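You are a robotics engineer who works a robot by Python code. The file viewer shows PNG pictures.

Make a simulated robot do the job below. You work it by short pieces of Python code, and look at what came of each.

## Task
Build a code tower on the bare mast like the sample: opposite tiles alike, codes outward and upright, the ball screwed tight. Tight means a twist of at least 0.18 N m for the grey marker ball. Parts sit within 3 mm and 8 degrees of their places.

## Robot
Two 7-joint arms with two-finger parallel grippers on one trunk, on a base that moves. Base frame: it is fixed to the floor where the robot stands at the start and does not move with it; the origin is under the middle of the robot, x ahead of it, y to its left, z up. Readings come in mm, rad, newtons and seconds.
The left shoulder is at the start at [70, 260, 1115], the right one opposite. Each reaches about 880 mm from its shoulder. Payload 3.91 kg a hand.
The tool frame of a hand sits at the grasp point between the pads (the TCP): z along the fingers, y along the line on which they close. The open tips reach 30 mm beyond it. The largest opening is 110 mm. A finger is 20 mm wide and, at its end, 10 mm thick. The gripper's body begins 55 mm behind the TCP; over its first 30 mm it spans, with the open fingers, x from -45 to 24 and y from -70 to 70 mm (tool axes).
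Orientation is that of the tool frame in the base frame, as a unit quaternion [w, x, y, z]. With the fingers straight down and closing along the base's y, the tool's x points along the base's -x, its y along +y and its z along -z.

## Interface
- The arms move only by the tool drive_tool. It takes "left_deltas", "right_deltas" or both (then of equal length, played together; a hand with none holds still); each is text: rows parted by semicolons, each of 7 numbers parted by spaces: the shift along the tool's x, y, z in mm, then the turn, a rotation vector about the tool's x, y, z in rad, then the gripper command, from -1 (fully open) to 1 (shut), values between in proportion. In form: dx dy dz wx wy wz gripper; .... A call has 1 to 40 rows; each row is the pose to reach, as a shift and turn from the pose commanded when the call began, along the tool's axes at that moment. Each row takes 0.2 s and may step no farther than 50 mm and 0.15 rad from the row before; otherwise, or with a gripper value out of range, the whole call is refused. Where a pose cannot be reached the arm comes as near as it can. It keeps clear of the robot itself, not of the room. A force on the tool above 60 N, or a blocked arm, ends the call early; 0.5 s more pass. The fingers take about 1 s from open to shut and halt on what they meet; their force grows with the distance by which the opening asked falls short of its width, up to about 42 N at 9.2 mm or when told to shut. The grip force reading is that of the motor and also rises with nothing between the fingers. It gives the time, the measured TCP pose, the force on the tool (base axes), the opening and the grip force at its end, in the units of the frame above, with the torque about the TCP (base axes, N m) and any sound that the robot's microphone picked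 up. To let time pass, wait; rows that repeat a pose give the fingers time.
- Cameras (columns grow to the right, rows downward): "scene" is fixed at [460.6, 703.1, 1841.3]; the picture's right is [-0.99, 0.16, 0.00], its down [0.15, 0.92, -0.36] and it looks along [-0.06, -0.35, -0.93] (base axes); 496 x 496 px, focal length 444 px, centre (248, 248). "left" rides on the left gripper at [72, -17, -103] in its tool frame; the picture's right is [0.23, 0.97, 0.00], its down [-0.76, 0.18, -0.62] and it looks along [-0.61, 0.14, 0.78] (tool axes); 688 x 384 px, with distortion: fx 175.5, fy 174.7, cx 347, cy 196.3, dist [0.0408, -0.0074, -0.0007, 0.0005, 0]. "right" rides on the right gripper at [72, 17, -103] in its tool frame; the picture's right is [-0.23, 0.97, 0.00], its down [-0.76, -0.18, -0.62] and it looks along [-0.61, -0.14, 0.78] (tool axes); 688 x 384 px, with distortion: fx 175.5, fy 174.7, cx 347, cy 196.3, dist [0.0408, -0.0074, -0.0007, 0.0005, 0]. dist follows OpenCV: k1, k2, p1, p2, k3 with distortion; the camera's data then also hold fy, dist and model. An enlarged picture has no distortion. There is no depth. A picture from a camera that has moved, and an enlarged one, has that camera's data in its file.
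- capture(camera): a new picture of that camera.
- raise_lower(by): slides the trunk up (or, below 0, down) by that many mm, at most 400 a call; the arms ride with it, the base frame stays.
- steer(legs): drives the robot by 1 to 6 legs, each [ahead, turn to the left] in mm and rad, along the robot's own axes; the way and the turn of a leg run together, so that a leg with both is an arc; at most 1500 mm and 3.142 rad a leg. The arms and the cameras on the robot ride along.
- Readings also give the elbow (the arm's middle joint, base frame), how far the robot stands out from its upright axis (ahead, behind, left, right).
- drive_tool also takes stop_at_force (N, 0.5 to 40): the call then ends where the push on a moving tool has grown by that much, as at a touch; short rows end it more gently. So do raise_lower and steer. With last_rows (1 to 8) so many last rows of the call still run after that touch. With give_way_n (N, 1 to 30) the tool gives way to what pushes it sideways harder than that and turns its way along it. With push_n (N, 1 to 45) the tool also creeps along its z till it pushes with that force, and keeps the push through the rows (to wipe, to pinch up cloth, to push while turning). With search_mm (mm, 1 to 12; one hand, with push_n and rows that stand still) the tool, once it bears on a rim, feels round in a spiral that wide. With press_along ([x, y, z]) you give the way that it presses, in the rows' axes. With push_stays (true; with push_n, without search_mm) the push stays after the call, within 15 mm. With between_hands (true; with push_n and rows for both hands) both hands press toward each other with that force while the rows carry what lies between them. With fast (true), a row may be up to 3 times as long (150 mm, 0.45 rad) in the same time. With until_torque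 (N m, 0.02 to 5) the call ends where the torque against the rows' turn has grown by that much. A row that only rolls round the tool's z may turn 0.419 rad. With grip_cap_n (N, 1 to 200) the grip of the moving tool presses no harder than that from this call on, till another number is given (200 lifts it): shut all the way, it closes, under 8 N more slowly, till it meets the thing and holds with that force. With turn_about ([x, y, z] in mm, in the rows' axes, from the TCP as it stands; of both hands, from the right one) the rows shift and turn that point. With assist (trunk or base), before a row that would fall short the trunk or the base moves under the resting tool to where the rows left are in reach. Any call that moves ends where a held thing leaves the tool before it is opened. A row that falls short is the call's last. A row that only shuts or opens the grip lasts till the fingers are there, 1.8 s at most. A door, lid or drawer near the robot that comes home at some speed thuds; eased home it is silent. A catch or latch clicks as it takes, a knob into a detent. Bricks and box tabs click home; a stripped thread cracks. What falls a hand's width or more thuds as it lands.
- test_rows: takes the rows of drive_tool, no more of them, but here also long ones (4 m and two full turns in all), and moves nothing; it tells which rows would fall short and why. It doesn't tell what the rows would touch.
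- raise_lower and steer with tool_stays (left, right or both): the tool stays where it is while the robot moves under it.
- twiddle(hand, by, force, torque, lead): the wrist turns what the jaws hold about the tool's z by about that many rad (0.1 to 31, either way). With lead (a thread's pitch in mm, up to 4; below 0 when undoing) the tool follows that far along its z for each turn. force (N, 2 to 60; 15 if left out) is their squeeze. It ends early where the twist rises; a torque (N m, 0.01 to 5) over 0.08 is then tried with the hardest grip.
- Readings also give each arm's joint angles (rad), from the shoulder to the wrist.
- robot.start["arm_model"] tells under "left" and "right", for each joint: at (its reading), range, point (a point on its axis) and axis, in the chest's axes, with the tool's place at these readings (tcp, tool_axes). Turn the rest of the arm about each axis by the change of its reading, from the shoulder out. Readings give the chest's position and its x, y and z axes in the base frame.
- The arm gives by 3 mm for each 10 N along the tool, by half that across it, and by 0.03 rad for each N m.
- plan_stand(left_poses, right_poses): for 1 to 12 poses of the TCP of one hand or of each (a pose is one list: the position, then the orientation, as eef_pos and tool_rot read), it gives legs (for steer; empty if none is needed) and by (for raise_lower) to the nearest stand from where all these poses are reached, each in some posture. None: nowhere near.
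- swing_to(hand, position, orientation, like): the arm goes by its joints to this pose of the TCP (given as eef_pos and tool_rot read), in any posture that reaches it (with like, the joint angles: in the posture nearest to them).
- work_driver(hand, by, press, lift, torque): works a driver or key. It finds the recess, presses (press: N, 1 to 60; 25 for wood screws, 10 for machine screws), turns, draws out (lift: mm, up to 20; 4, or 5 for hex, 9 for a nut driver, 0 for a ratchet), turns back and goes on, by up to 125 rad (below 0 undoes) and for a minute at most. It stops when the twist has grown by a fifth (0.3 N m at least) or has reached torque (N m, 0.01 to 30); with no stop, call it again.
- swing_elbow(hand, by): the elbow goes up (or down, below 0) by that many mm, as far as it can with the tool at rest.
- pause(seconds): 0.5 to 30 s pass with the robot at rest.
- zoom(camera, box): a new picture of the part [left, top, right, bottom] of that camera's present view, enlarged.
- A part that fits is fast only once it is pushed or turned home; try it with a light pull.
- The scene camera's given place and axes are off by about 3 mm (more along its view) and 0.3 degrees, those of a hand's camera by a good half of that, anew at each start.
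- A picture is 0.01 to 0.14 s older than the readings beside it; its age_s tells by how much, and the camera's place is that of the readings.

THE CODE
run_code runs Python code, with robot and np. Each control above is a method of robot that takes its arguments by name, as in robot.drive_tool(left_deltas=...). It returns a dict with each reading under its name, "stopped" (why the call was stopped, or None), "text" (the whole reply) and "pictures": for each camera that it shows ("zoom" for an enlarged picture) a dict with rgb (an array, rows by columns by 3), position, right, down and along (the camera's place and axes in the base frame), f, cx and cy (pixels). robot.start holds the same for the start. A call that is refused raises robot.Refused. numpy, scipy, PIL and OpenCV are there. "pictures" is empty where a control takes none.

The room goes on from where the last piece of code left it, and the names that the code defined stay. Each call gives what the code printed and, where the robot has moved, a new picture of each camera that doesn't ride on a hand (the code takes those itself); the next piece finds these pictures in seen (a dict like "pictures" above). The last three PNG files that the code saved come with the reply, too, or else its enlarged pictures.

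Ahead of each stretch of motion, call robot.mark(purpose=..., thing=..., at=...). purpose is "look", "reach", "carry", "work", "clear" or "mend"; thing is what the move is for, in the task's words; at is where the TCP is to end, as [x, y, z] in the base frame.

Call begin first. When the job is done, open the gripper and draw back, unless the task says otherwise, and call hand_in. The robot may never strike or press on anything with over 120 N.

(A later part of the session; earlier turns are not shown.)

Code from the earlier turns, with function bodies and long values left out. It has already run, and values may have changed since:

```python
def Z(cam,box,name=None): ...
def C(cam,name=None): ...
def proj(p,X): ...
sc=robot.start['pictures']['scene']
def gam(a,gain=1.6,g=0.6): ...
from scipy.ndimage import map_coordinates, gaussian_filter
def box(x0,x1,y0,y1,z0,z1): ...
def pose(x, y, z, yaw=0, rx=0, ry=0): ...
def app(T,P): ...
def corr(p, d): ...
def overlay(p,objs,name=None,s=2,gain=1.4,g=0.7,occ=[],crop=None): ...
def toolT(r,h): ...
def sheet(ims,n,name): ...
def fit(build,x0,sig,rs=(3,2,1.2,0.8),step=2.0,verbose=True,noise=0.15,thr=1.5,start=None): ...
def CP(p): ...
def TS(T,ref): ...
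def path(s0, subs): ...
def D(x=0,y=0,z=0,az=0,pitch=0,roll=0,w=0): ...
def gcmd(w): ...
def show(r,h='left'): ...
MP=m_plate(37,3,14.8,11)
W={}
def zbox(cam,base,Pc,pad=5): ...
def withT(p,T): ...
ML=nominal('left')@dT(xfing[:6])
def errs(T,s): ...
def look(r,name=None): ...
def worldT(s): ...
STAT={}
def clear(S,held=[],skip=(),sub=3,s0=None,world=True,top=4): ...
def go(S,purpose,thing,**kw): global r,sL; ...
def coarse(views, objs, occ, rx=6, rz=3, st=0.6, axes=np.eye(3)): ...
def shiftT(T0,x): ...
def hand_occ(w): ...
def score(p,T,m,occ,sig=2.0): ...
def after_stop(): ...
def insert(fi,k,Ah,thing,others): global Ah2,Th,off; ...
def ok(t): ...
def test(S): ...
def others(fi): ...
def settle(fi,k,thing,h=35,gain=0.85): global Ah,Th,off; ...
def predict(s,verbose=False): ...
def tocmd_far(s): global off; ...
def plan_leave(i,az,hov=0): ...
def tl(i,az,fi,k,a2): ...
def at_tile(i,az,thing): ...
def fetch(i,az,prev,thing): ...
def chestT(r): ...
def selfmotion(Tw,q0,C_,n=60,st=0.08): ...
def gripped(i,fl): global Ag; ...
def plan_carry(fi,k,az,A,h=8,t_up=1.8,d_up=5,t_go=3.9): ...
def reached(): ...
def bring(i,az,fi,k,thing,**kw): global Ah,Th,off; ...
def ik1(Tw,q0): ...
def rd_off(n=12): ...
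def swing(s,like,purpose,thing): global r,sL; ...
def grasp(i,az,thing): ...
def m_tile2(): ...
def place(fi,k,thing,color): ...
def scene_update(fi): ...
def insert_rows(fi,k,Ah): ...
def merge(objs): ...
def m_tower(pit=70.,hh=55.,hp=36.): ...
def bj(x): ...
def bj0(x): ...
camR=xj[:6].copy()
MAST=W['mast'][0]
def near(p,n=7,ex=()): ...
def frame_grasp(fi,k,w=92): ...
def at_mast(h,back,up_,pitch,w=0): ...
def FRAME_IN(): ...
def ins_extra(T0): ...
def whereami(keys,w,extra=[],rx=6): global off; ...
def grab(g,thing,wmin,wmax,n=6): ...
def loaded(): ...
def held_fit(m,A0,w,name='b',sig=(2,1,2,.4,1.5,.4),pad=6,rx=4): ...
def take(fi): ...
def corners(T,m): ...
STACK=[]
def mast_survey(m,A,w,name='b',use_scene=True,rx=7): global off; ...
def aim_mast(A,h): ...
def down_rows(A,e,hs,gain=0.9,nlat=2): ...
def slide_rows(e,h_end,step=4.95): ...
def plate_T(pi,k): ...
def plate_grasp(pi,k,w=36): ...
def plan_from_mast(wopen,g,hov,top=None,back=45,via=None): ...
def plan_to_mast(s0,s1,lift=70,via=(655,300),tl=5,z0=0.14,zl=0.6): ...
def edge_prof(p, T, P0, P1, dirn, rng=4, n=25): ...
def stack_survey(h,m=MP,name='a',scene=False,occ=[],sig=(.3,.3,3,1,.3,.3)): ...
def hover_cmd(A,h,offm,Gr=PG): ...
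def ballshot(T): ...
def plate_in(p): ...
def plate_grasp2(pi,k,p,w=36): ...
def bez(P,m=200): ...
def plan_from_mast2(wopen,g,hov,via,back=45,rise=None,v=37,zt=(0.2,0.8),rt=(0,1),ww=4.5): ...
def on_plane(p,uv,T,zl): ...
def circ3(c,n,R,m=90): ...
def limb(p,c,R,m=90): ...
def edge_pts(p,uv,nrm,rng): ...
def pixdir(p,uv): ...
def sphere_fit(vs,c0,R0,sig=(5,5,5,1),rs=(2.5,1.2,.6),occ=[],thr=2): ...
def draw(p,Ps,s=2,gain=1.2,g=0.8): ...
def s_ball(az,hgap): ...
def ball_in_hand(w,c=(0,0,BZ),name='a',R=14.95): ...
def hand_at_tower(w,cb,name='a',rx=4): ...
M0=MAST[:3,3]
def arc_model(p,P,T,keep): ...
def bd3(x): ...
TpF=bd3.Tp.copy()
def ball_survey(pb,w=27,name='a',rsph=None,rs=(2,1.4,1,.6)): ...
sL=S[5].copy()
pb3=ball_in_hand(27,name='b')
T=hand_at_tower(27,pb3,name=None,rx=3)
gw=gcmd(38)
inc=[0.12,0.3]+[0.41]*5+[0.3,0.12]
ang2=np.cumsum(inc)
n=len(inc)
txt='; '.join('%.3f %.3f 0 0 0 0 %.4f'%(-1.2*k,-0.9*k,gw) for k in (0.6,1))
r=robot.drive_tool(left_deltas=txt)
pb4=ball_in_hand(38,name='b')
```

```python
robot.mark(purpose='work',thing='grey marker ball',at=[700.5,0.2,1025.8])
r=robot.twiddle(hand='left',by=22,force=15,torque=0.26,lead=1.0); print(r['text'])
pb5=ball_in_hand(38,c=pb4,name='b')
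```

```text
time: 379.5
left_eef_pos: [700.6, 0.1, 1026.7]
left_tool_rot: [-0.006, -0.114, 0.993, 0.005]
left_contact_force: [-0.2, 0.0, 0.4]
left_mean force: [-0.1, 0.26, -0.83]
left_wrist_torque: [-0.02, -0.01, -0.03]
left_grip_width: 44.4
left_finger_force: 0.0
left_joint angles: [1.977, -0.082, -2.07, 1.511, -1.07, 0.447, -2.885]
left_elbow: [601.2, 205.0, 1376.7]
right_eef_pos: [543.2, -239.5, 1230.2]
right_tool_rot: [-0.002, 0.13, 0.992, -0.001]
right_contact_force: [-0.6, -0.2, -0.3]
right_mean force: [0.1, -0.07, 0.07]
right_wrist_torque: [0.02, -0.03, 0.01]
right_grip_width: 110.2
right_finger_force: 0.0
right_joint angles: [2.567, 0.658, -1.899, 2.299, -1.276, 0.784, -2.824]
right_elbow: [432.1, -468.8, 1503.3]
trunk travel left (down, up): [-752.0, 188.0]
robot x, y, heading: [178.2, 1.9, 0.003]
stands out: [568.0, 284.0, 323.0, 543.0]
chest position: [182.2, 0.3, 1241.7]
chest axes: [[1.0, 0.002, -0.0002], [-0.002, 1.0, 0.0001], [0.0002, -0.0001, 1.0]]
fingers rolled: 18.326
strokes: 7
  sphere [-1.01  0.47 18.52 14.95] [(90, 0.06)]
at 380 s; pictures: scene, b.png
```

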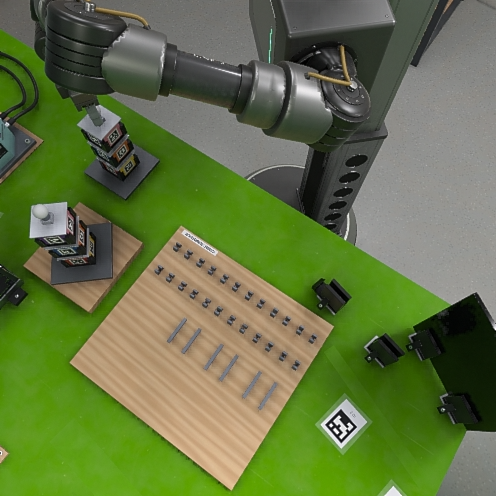

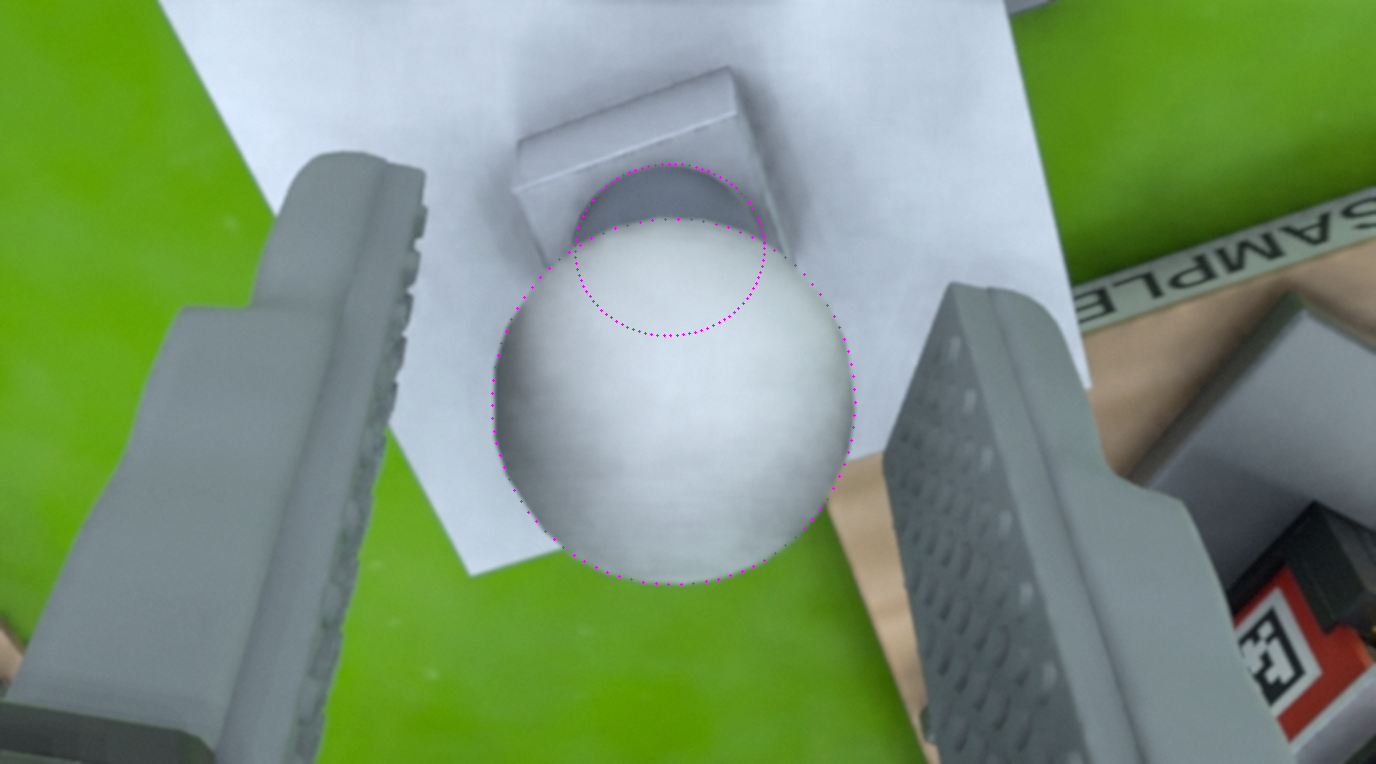

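```python
print({k:v for k,v in r.items() if k not in('pictures','text')})
Tr=toolT(r,'left'); sL=np.r_[Tr[:3,3],TS(Tr,[0,0,0,-167,0,0])[3:6],44]; print(sL)
off=np.array([0.3,1.8,-0.7,0,0,0])
T=hand_at_tower(44,pb5,name=None,rx=3); print('left cam: neck',app(T,[pb5+[0,0,27]])[0]-M0); off=errs(T,sL)
T3,e=ball_survey(pb5,w=44,rs=(2.5,2,1.4,1,.6))
```

```text
{'stopped': None, 'time': 379.5, 'left_eef_pos': [700.6, 0.1, 1026.7], 'left_tool_rot': [-0.006, -0.114, 0.993, 0.005], 'left_contact_force': [-0.2, 0.0, 0.4], 'left_mean force': [-0.1, 0.26, -0.83], 'left_wrist_torque': [-0.02, -0.01, -0.03], 'left_grip_width': 44.4, 'left_finger_force': 0.0, 'left_joint angles': [1.977, -0.082, -2.07, 1.511, -1.07, 0.447, -2.885], 'left_elbow': [601.2, 205.0, 1376.7], 'right_eef_pos': [543.2, -239.5, 1230.2], 'right_tool_rot': [-0.002, 0.13, 0.992, -0.001], 'right_contact_force': [-0.6, -0.2, -0.3], 'right_mean force': [0.1, -0.07, 0.07], 'right_wrist_torque': [0.02, -0.03, 0.01], 'right_grip_width': 110.2, 'right_finger_force': 0.0, 'right_joint angles': [2.567, 0.658, -1.899, 2.299, -1.276, 0.784, -2.824], 'right_elbow': [432.1, -468.8, 1503.3], 'trunk travel left (down, up)': [-752.0, 188.0], 'robot x, y, heading': [178.2, 1.9, 0.003], 'stands out': [568.0, 284.0, 323.0, 543.0], 'chest position': [182.2, 0.3, 1241.7], 'chest axes': [[1.0, 0.002, -0.0002], [-0.002, 1.0, 0.0001], [0.0002, -0.0001, 1.0]], 'fingers rolled': 18.326, 'strokes': 7}
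[ 700.6      0.1   1026.7   -166.905    0.618   -0.648   44.   ]
  n 1690 med 0.20 inl 0.83 [(0, 7, 189, 0.06), (1, 0, 281, 0.19), (1, 2, 109, 0.27), (1, 4, 138, 0.22), (1, 6, 115, 0.24), (2, 1, 858, 0.23)] plate [ 0.741 -0.043  0.263 -0.053] sd [0.09  0.076 0.076 0.019 0.022 0.011]
  off [ 1.408  0.502 -2.186  0.192  0.021  0.15 ] was [ 0.3  1.8 -0.7  0.   0.   0. ]
left cam: neck [  0.26   -0.034 209.681]
Traceback (most recent call last):
  File "code155", line 5, in <module>
    T3,e=ball_survey(pb5,w=44,rs=(2.5,2,1.4,1,.6))
         ~~~~~~~~~~~^^^^^^^^^^^^^^^^^^^^^^^^^^^^^^
  File "code146", line 22, in ball_survey
    x=fit(bd,np.r_[np.zeros(10),xcam],[1.5,1.5,1.5,.3,.3,.3,.1,.1,.1,.5]+[1]*3+[.3]*3,rs=rs,step=1.0,verbose=False)
  File "code17", line 24, in fit
    I,S=samples(m,step); P,D=pts(m,I,S); P=app(T,P); D=D@T[:3,:3].T
                             ~~~^^^^^^^
  File "code11", line 55, in pts
    E=np.array(model['edges']); d=E[I,1]-E[I,0]
                                  ~^^^^^
IndexError: arrays used as indices must be of integer (or boolean) type
at 380 s; pictures: 1281_zoom.png, 1282_zoom.png, 1283_zoom.png
```

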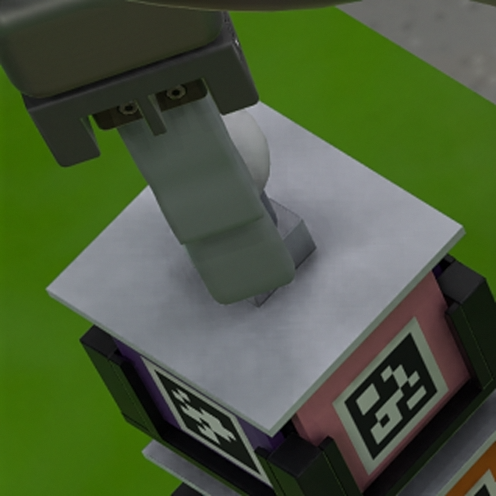

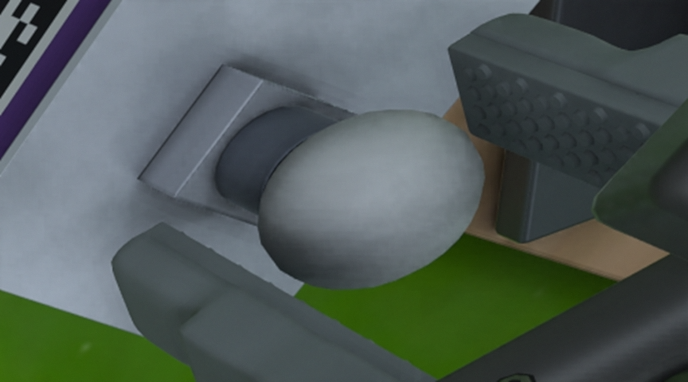

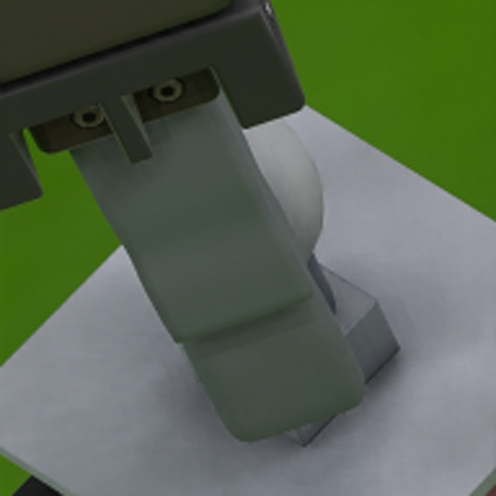

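```python
def ball_over_plate(cam,base,Tp0,c0,occ=[],name=None,fix=None):
    # plate fitted in this camera's own picture, then the ball on the plate's axis
    cf=(lambda p:CP(p)) if cam=='scene' else (lambda p:corr(p,camR))
    vp=cf(zbox(cam,base,corners(Tp0,MP),pad=4)); vb=cf(zbox(cam,base,c0+np.array([[a,b_,c] for a in (-17,17) for b_ in (-17,17) for c in (-42,16)]),pad=2))
    hb=[(pose(*c0),[box(-13,13,-13,13,-13,13),box(-9.5,9.5,-9.5,9.5,-27,0)])]
    bd=lambda x:([vp,vb],[(pose(*x[:3])@Tp0@pose(0,0,0,x[3]),MP)],occ+hb)
    v,ob,oc=bd(np.zeros(4)); s=coarse(v,ob,oc,rx=4,rz=0.01,st=0.5)
    x=fit(bd,np.r_[s,0],[3,3,0.01,1.5],rs=(1.5,1,.6,.4),step=1,verbose=False); Tp=bd(x)[1][0][0]
    xs=sphere_fit([vb],np.r_[Tp[:2,3],c0[2]],14.95,sig=(.15,.15,5,.05),rs=(3,2,1,.6),occ=occ)
    print(cam,'plate fit n %d med %.2f inl %.2f'%fit.q,np.round(x,2),'ball over plate bottom',np.round(xs[:3]-Tp[:3,3],2))
    return draw(vb,[limb(vb,xs[:3],xs[3])]+[app(Tp,np.linspace(e_[0],e_[1],20)) for e_ in MP['edges'][4:8]+MP['edges'][16:20]],s=1.2)
Ts=W['sample'][0]@pose(0,0,195); br=C('right'); br['cam']='right'; cr=corr(br,camR)
ims=[ball_over_plate('scene',CP(sc),Ts,Ts[:3,3]+[0,0,42])]
ims.append(ball_over_plate('right',cr,TpF,TpF[:3,3]+[0,0,42],occ=[(T,hand_occ(44))]))
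try: ims.append(ball_over_plate('right',cr,Ts,Ts[:3,3]+[0,0,42],occ=[(T,hand_occ(44))]))
except Exception as ex: print(ex)
sheet(ims,2,'a')
```

```text
sphere [ 811.57  253.37 1032.34   14.9 ] [(90, 0.05)]
scene plate fit n 711 med 0.10 inl 0.98 [-0.23  0.26 -0.01 -0.07] ball over plate bottom [-0.   -0.02 42.45]
  sphere [ 699.46    0.26 1007.43   14.93] [(90, 0.05)]
right plate fit n 696 med 0.13 inl 0.98 [-2.17 -1.88 -0.01 -0.03] ball over plate bottom [-0.18  0.21 42.3 ]
  sphere [ 809.7   251.92 1032.06   14.94] [(46, 0.04)]
right plate fit n 524 med 0.18 inl 0.95 [-2.11 -1.2  -0.01 -0.37] ball over plate bottom [ 0.01 -0.   42.17]
at 380 s; pictures: a.png
```

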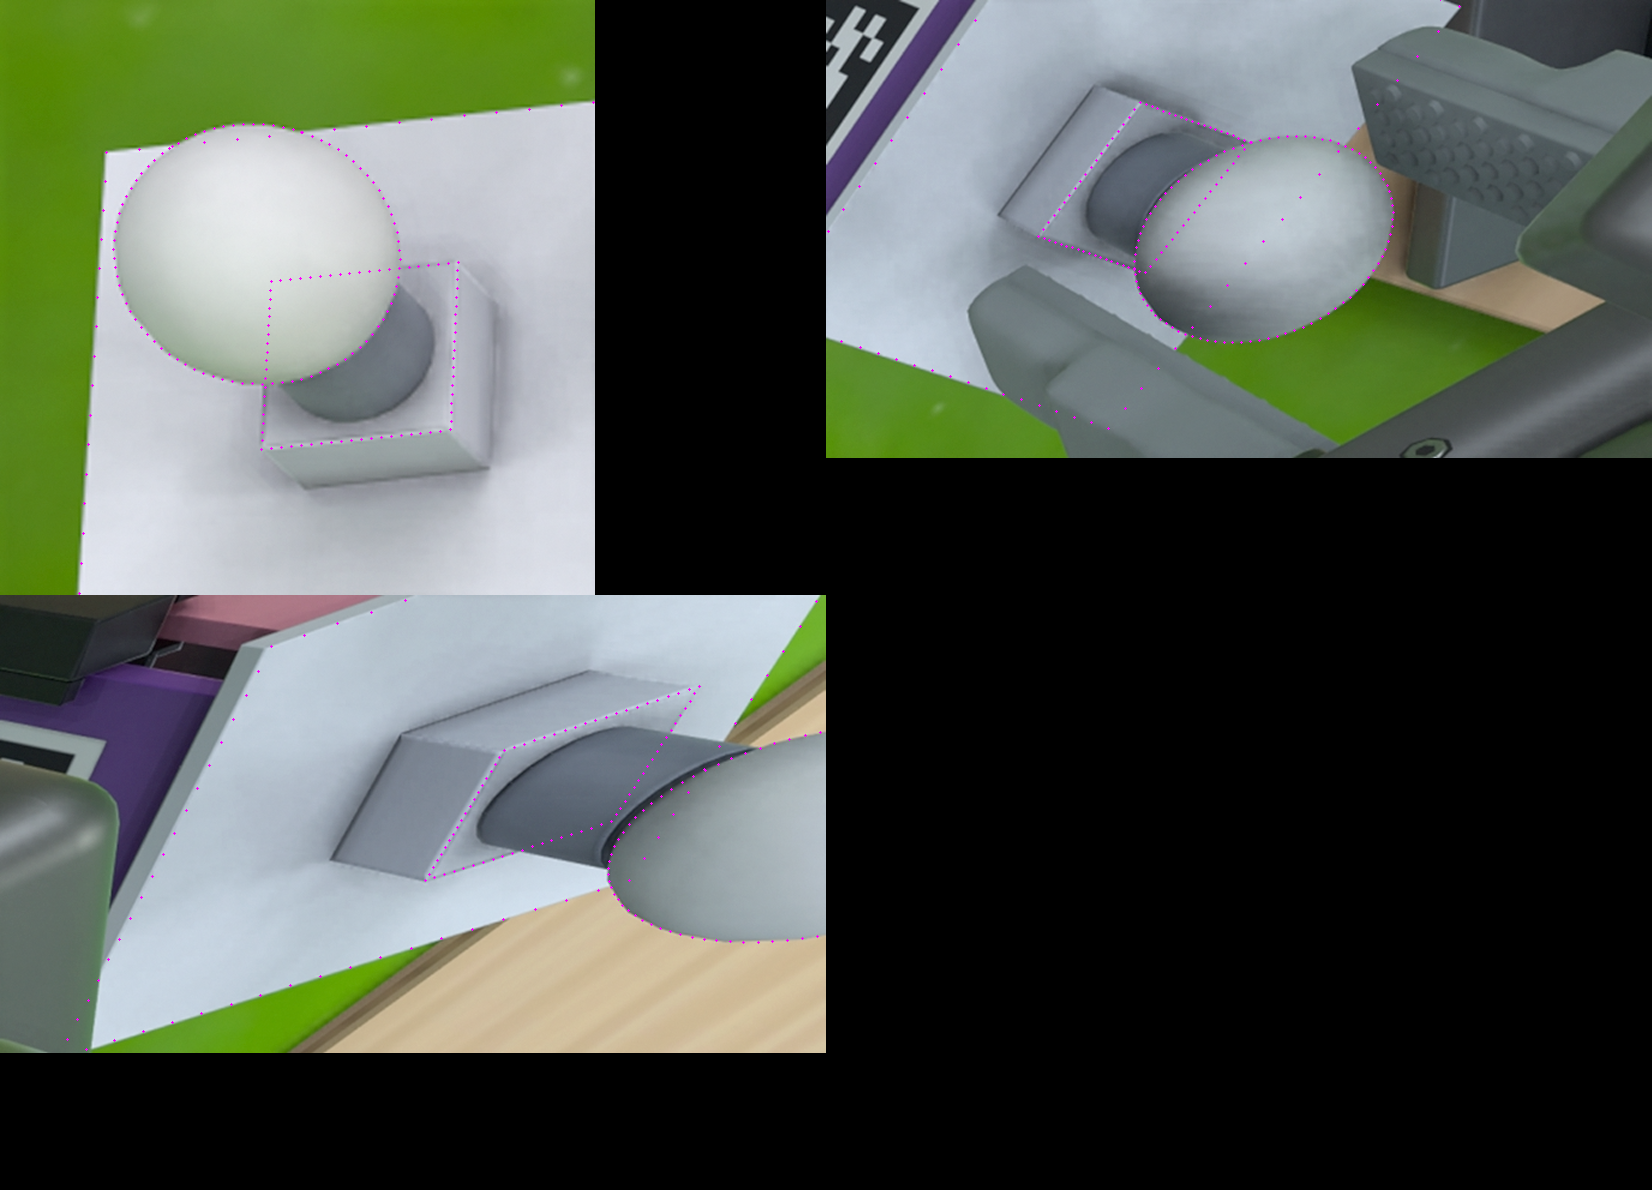

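```python
robot.mark(purpose='work',thing='grey marker ball',at=[700.6,0.1,1026.2])
r=robot.twiddle(hand='left',by=8,force=15,torque=0.26,lead=1.0); print(r['text']); print(r['stopped'])
pb6=ball_in_hand(r['left_grip_width'],c=pb5,name='b')
```

```text
time: 413.1
left_eef_pos: [699.4, -0.5, 1023.7]
left_tool_rot: [-0.003, 1.0, -0.013, -0.007]
left_contact_force: [0.1, 0.1, 0.0]
left_mean force: [0.58, -0.02, 0.0]
left_wrist_torque: [0.01, -0.03, 0.01]
left_grip_width: 44.4
left_finger_force: 0.0
left_joint angles: [1.756, -0.024, -1.7, 1.421, -1.473, 0.216, -0.154]
left_elbow: [622.5, 219.8, 1308.6]
right_eef_pos: [543.2, -239.5, 1230.2]
right_tool_rot: [-0.002, 0.13, 0.992, -0.001]
right_contact_force: [-0.6, 0.8, -0.9]
right_mean force: [0.12, 0.13, 0.14]
right_wrist_torque: [-0.02, 0.01, -0.02]
right_grip_width: 110.2
right_finger_force: 0.1
right_joint angles: [2.567, 0.658, -1.899, 2.299, -1.276, 0.784, -2.824]
right_elbow: [432.1, -468.8, 1503.3]
trunk travel left (down, up): [-752.0, 188.0]
robot x, y, heading: [178.2, 1.9, 0.003]
stands out: [621.0, 284.0, 323.0, 543.0]
chest position: [182.2, 0.3, 1241.7]
chest axes: [[1.0, 0.002, -0.0002], [-0.002, 1.0, 0.0001], [0.0002, -0.0001, 1.0]]
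fingers rolled: 4.084
strokes: 4
stopped: the twist at the wrist rose to the torque asked for
the twist at the wrist rose to the torque asked for
  sphere [-1.55  0.11 17.27 14.95] [(90, 0.06)]
at 413 s; pictures: scene, b.png
```

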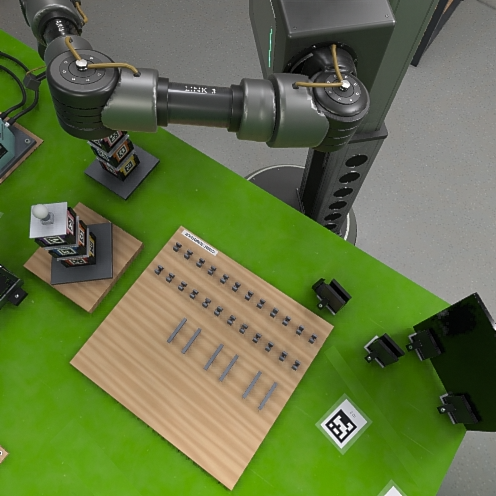

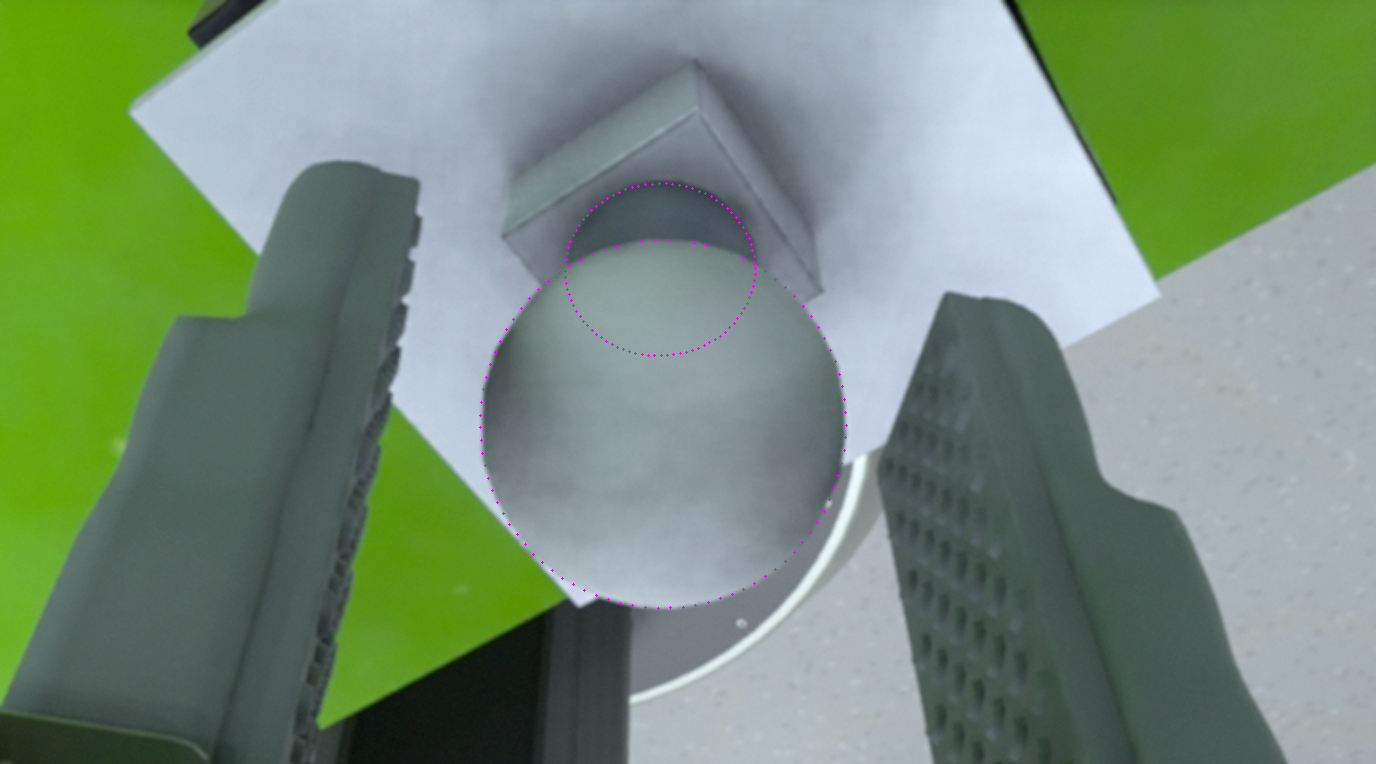

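```python
Tr=toolT(r,'left'); sL=np.r_[Tr[:3,3]+[1.2,1.0,-0.5],TS(Tr,[0,0,0,0,0,0])[3:6],44]; print(sL); off=np.array([2.0,1.3,0,0,0,0])
STAT['ball2']=[pose(M0[0],M0[1],M0[2]+210.2),[box(-15,15,-15,15,12,42),box(-9,9,-9,9,0,12)]]
S=path(sL,[(0,6,D(z=75)),(0.5,6,D(w=56)),(2.6,8,D(x=-95,y=150,az=-25,pitch=18))])
print(np.round(S,1)); print(clear(S,s0=sL,top=5)); test(S)
go(S,'clear','grey marker ball'); reached()
b=look(r,'b')
zt=Z('scene',[62,85,172,205])
br=C('right','c')
```

```text
[ 700.6      0.5   1023.2     -1.492   -0.806    0.333   44.   ]
[[ 700.6    0.5 1025.4   -1.5   -0.8    0.3   44.2]
 [ 700.6    0.5 1037.9   -1.5   -0.8    0.3   49.1]
 [ 700.5    0.7 1060.7   -1.5   -0.8    0.3   62.9]
 [ 696.3    7.3 1083.5   -2.6    0.     0.3   81.1]
 [ 683.1   28.1 1096.    -6.1    2.5    0.3   94.9]
 [ 664.5   57.5 1098.2  -11.     6.     0.3   99.8]
 [ 645.5   87.5 1098.2  -16.     9.6    0.3  100. ]
 [ 626.6  117.3 1098.2  -21.    13.2    0.3  100. ]
 [ 611.8  140.7 1098.2  -24.9   16.     0.3  100. ]
 [ 606.   149.9 1098.2  -26.4   17.1    0.3  100. ]
 [ 605.6  150.5 1098.2  -26.5   17.2    0.3  100. ]]
[(('hand', 'ball2'), (6.6, 0.0)), (('hand', 's5'), (15.1, 0.0)), (('hand', 'stud'), (17.6, 0.0)), (('hand', 'mast'), (24.7, 0.0))]
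t 415.7 stop None pos [603.4, 149.4, 1099.7] F [-0.2, -1.0, 0.9] M [-0.02, 0.02, -0.01] w 99.9 gf 0.1
   q [2.154, 0.475, -1.857, 2.403, -1.152, 0.04, -0.11] elbow [544.7, 408.8, 1425.3] chest [182.2, 0.1, 1241.5] []
at 416 s; pictures: scene, b.png, c.png
```

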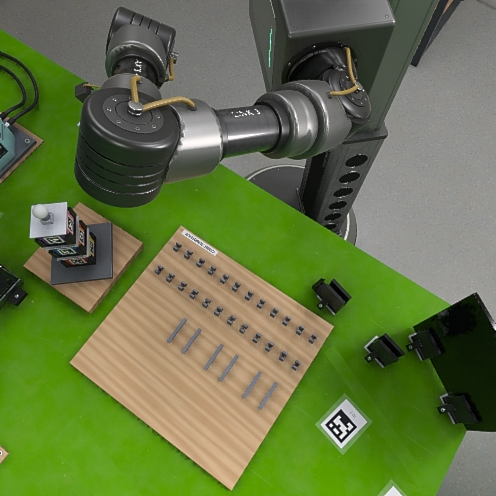

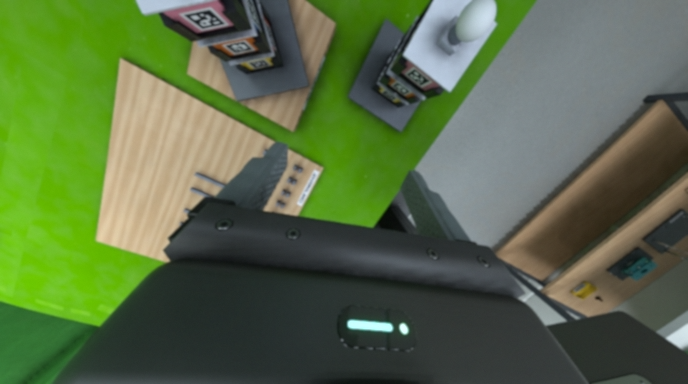

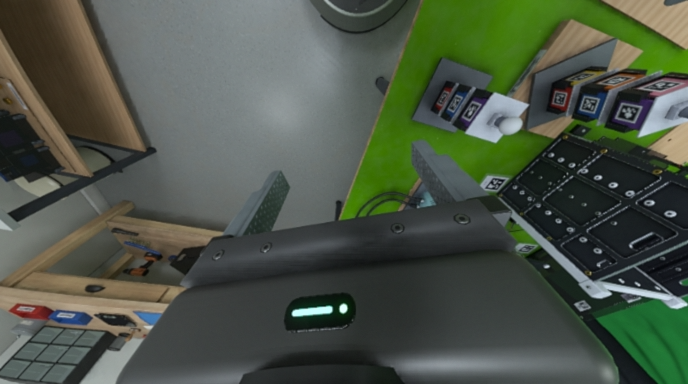

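```python
off=np.array([0,2,0.5,0.1,-0.2,0]); T0=worldT(sL); bl=withT(look(r),T0@ML); br=C('right'); br['cam']='right'; cr=corr(br,camR)
def tb(T_): return app(T_,[[a,b_,z] for a in (-40,40) for b_ in (-40,40) for z in (0,215)])
Tm=MAST@pose(0,0,0,-90); Tsm=W['sample'][0]
vs=[withT(zbox('left',bl,tb(Tm),pad=2),T0@ML),withT(zbox('left',bl,tb(Tsm),pad=2),T0@ML)]; vr=[corr(zbox('right',cr,tb(Tm),pad=3),camR),corr(zbox('right',cr,tb(Tsm),pad=2),camR)]
ob0=[tuple(W['mast']),tuple(W['sample'])]+STACK; n=len(STACK)
def bdF(x):
    T=shiftT(T0,x[:6]); bdF.T=T; ob=ob0[:2]+[(Tk@pose(0,0,x[12+2*i],x[13+2*i]),m) for i,(Tk,m) in enumerate(STACK)]; tw=[0]+list(range(2,2+n))
    return [dict(withT(vs[0],T@ML),only=tw),dict(withT(vs[1],T@ML),only=[1]),dict(corr(vr[0],x[6:12]),only=tw),dict(corr(vr[1],x[6:12]),only=[1])],ob,[(pose(M0[0],M0[1],M0[2]+210),STAT['ball2'][1])]
x=np.zeros(12+2*n); x[6:9]=[2.7,0.3,2.0]; v,ob,oc=bdF(x); x[:3]=-coarse(v[:2],ob,oc,rx=5,rz=3,st=0.7)
x=fit(bdF,x,[2,2,2,.4,.4,.4,1.5,1.5,1.5,.1,.1,.1]+[1,2]*n,rs=(2,1.5,1,.7,.5),step=2,verbose=False); print(fit.q)
v,ob,oc=bdF(x); print('heights',[round(o_[0][2,3]-M0[2],1) for o_ in ob[2:]],'turns',np.round(x[13::2],1))
sheet([overlay(q,[],None,s=1.4,gain=1.2,g=0.75) for q in v],2,'a')
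def face_img(p,T_,k,sc_=3):
    Tk=T_@pose(0,0,0,90*k); u,h=np.meshgrid(np.arange(-40,40,1/sc_),np.arange(205,-3,-1/sc_)); P=app(Tk,np.stack([np.full(u.size,33.5),u.ravel(),h.ravel()],1)); uv=proj(p,P)
    return gam(np.stack([map_coordinates(p['rgb'][...,c],[uv[:,1],uv[:,0]],order=1).reshape(u.shape) for c in range(3)],2),1.3,0.7)
def bestk(p,T_): return np.argsort([-(T_@pose(0,0,0,90*k))[:3,0]@(np.array(p['position'])-T_[:3,3]) for k in range(4)])
ims=[]
for p,T_ in ((v[2],Tm),(v[3],Tsm),(v[0],Tm),(v[1],Tsm)):
    k=bestk(p,T_)[0]; ims.append(face_img(p,T_,k)); print('normal az',round(np.degrees(np.arctan2(*(T_@pose(0,0,0,90*k))[[1,0],0]))))
sheet(ims,4,'b')
im=ball_over_plate('right',cr,ob[-1][0],ob[-1][0][:3,3]+[0,0,42])
```

```text
(4943, 0.20711169849075278, 0.7665385393485737)
heights [np.float64(0.6), np.float64(55.5), np.float64(70.1), np.float64(125.5), np.float64(140.0), np.float64(194.8)] turns [-0.3  0.4  0.  -0.9 -0.3 -0.4]
normal az -134
normal az -93
normal az 136
normal az 177
  sphere [ 700.02    0.57 1006.14   14.95] [(90, 0.05)]
right plate fit n 712 med 0.11 inl 0.83 [-1.86 -1.43 -0.01  0.02] ball over plate bottom [-0.13  0.14 42.06]
at 416 s; pictures: a.png, b.png
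```

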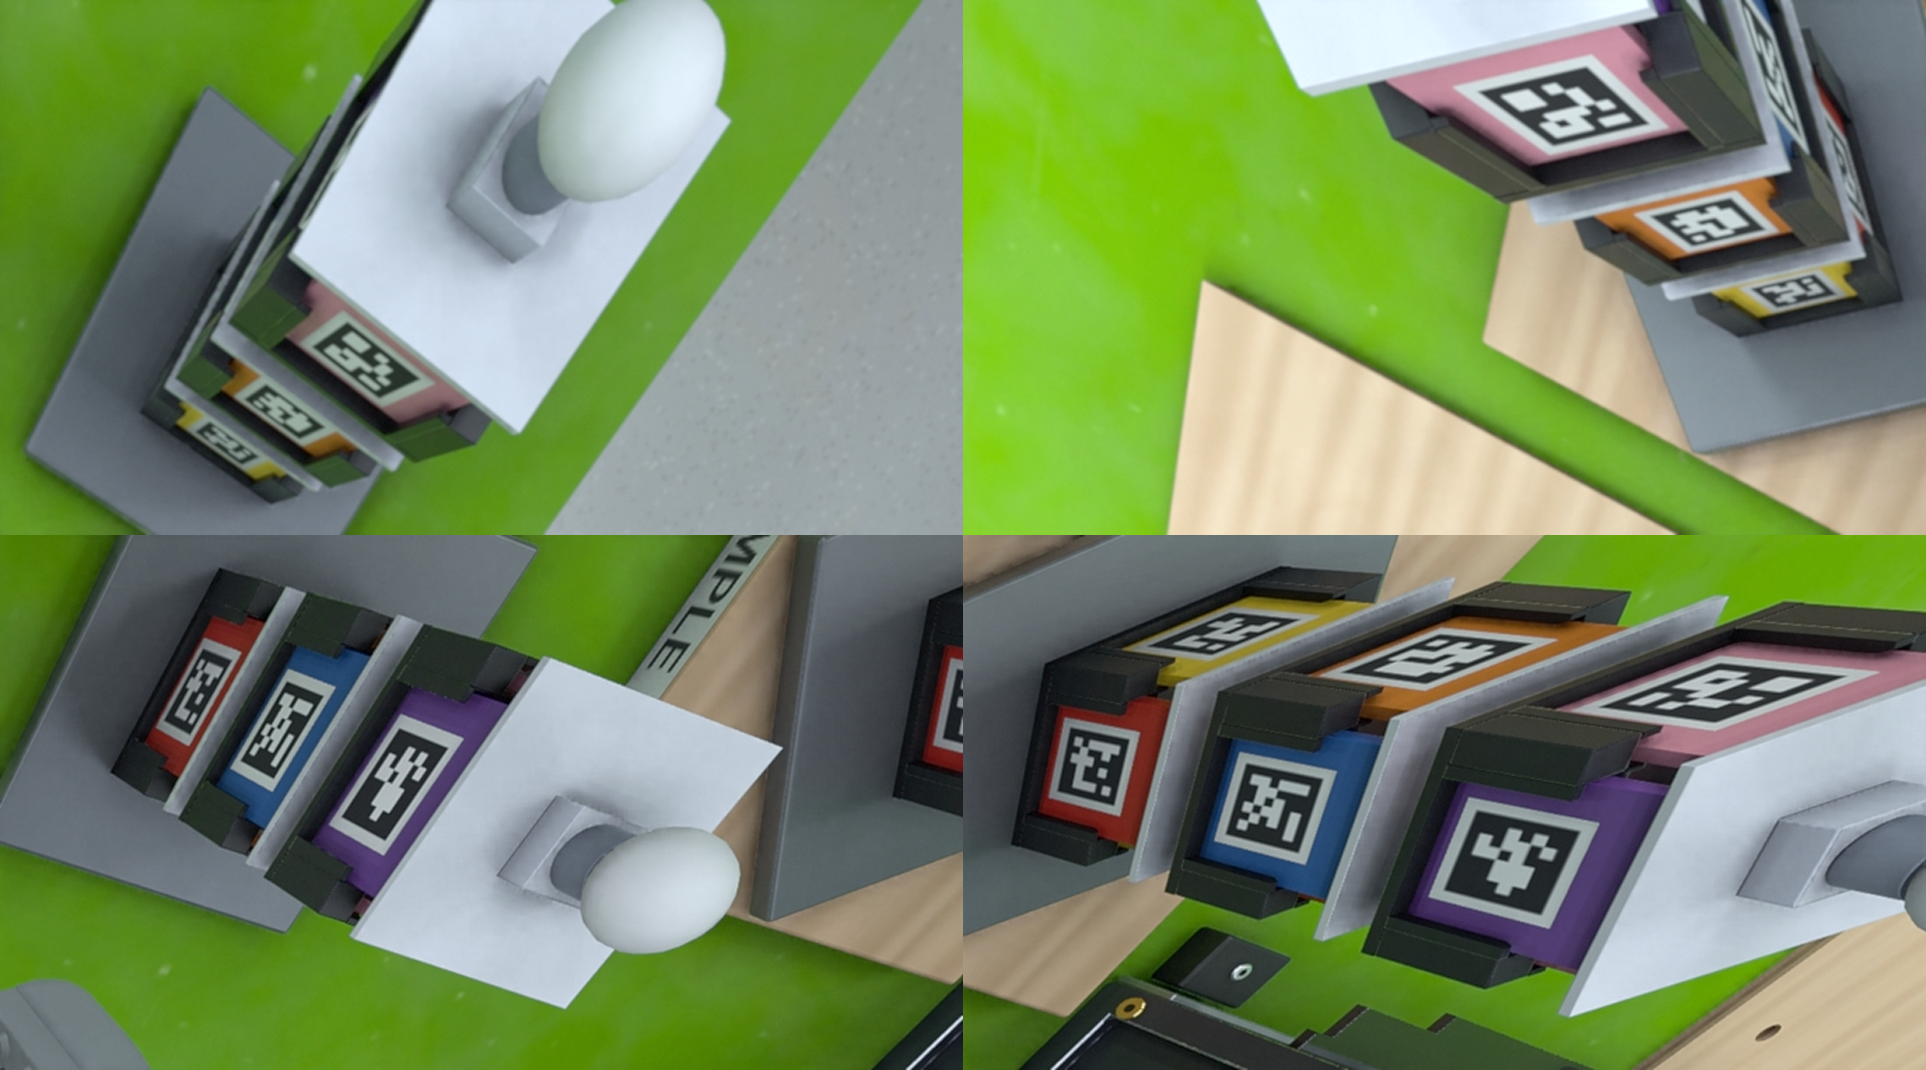

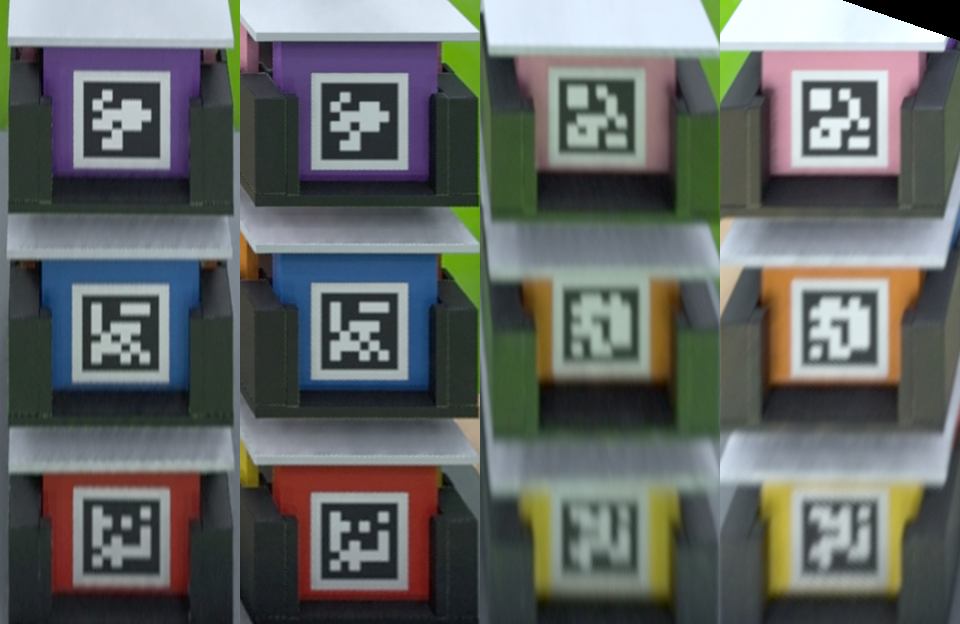

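Request:
hand_in()

```text
Handed in.
```

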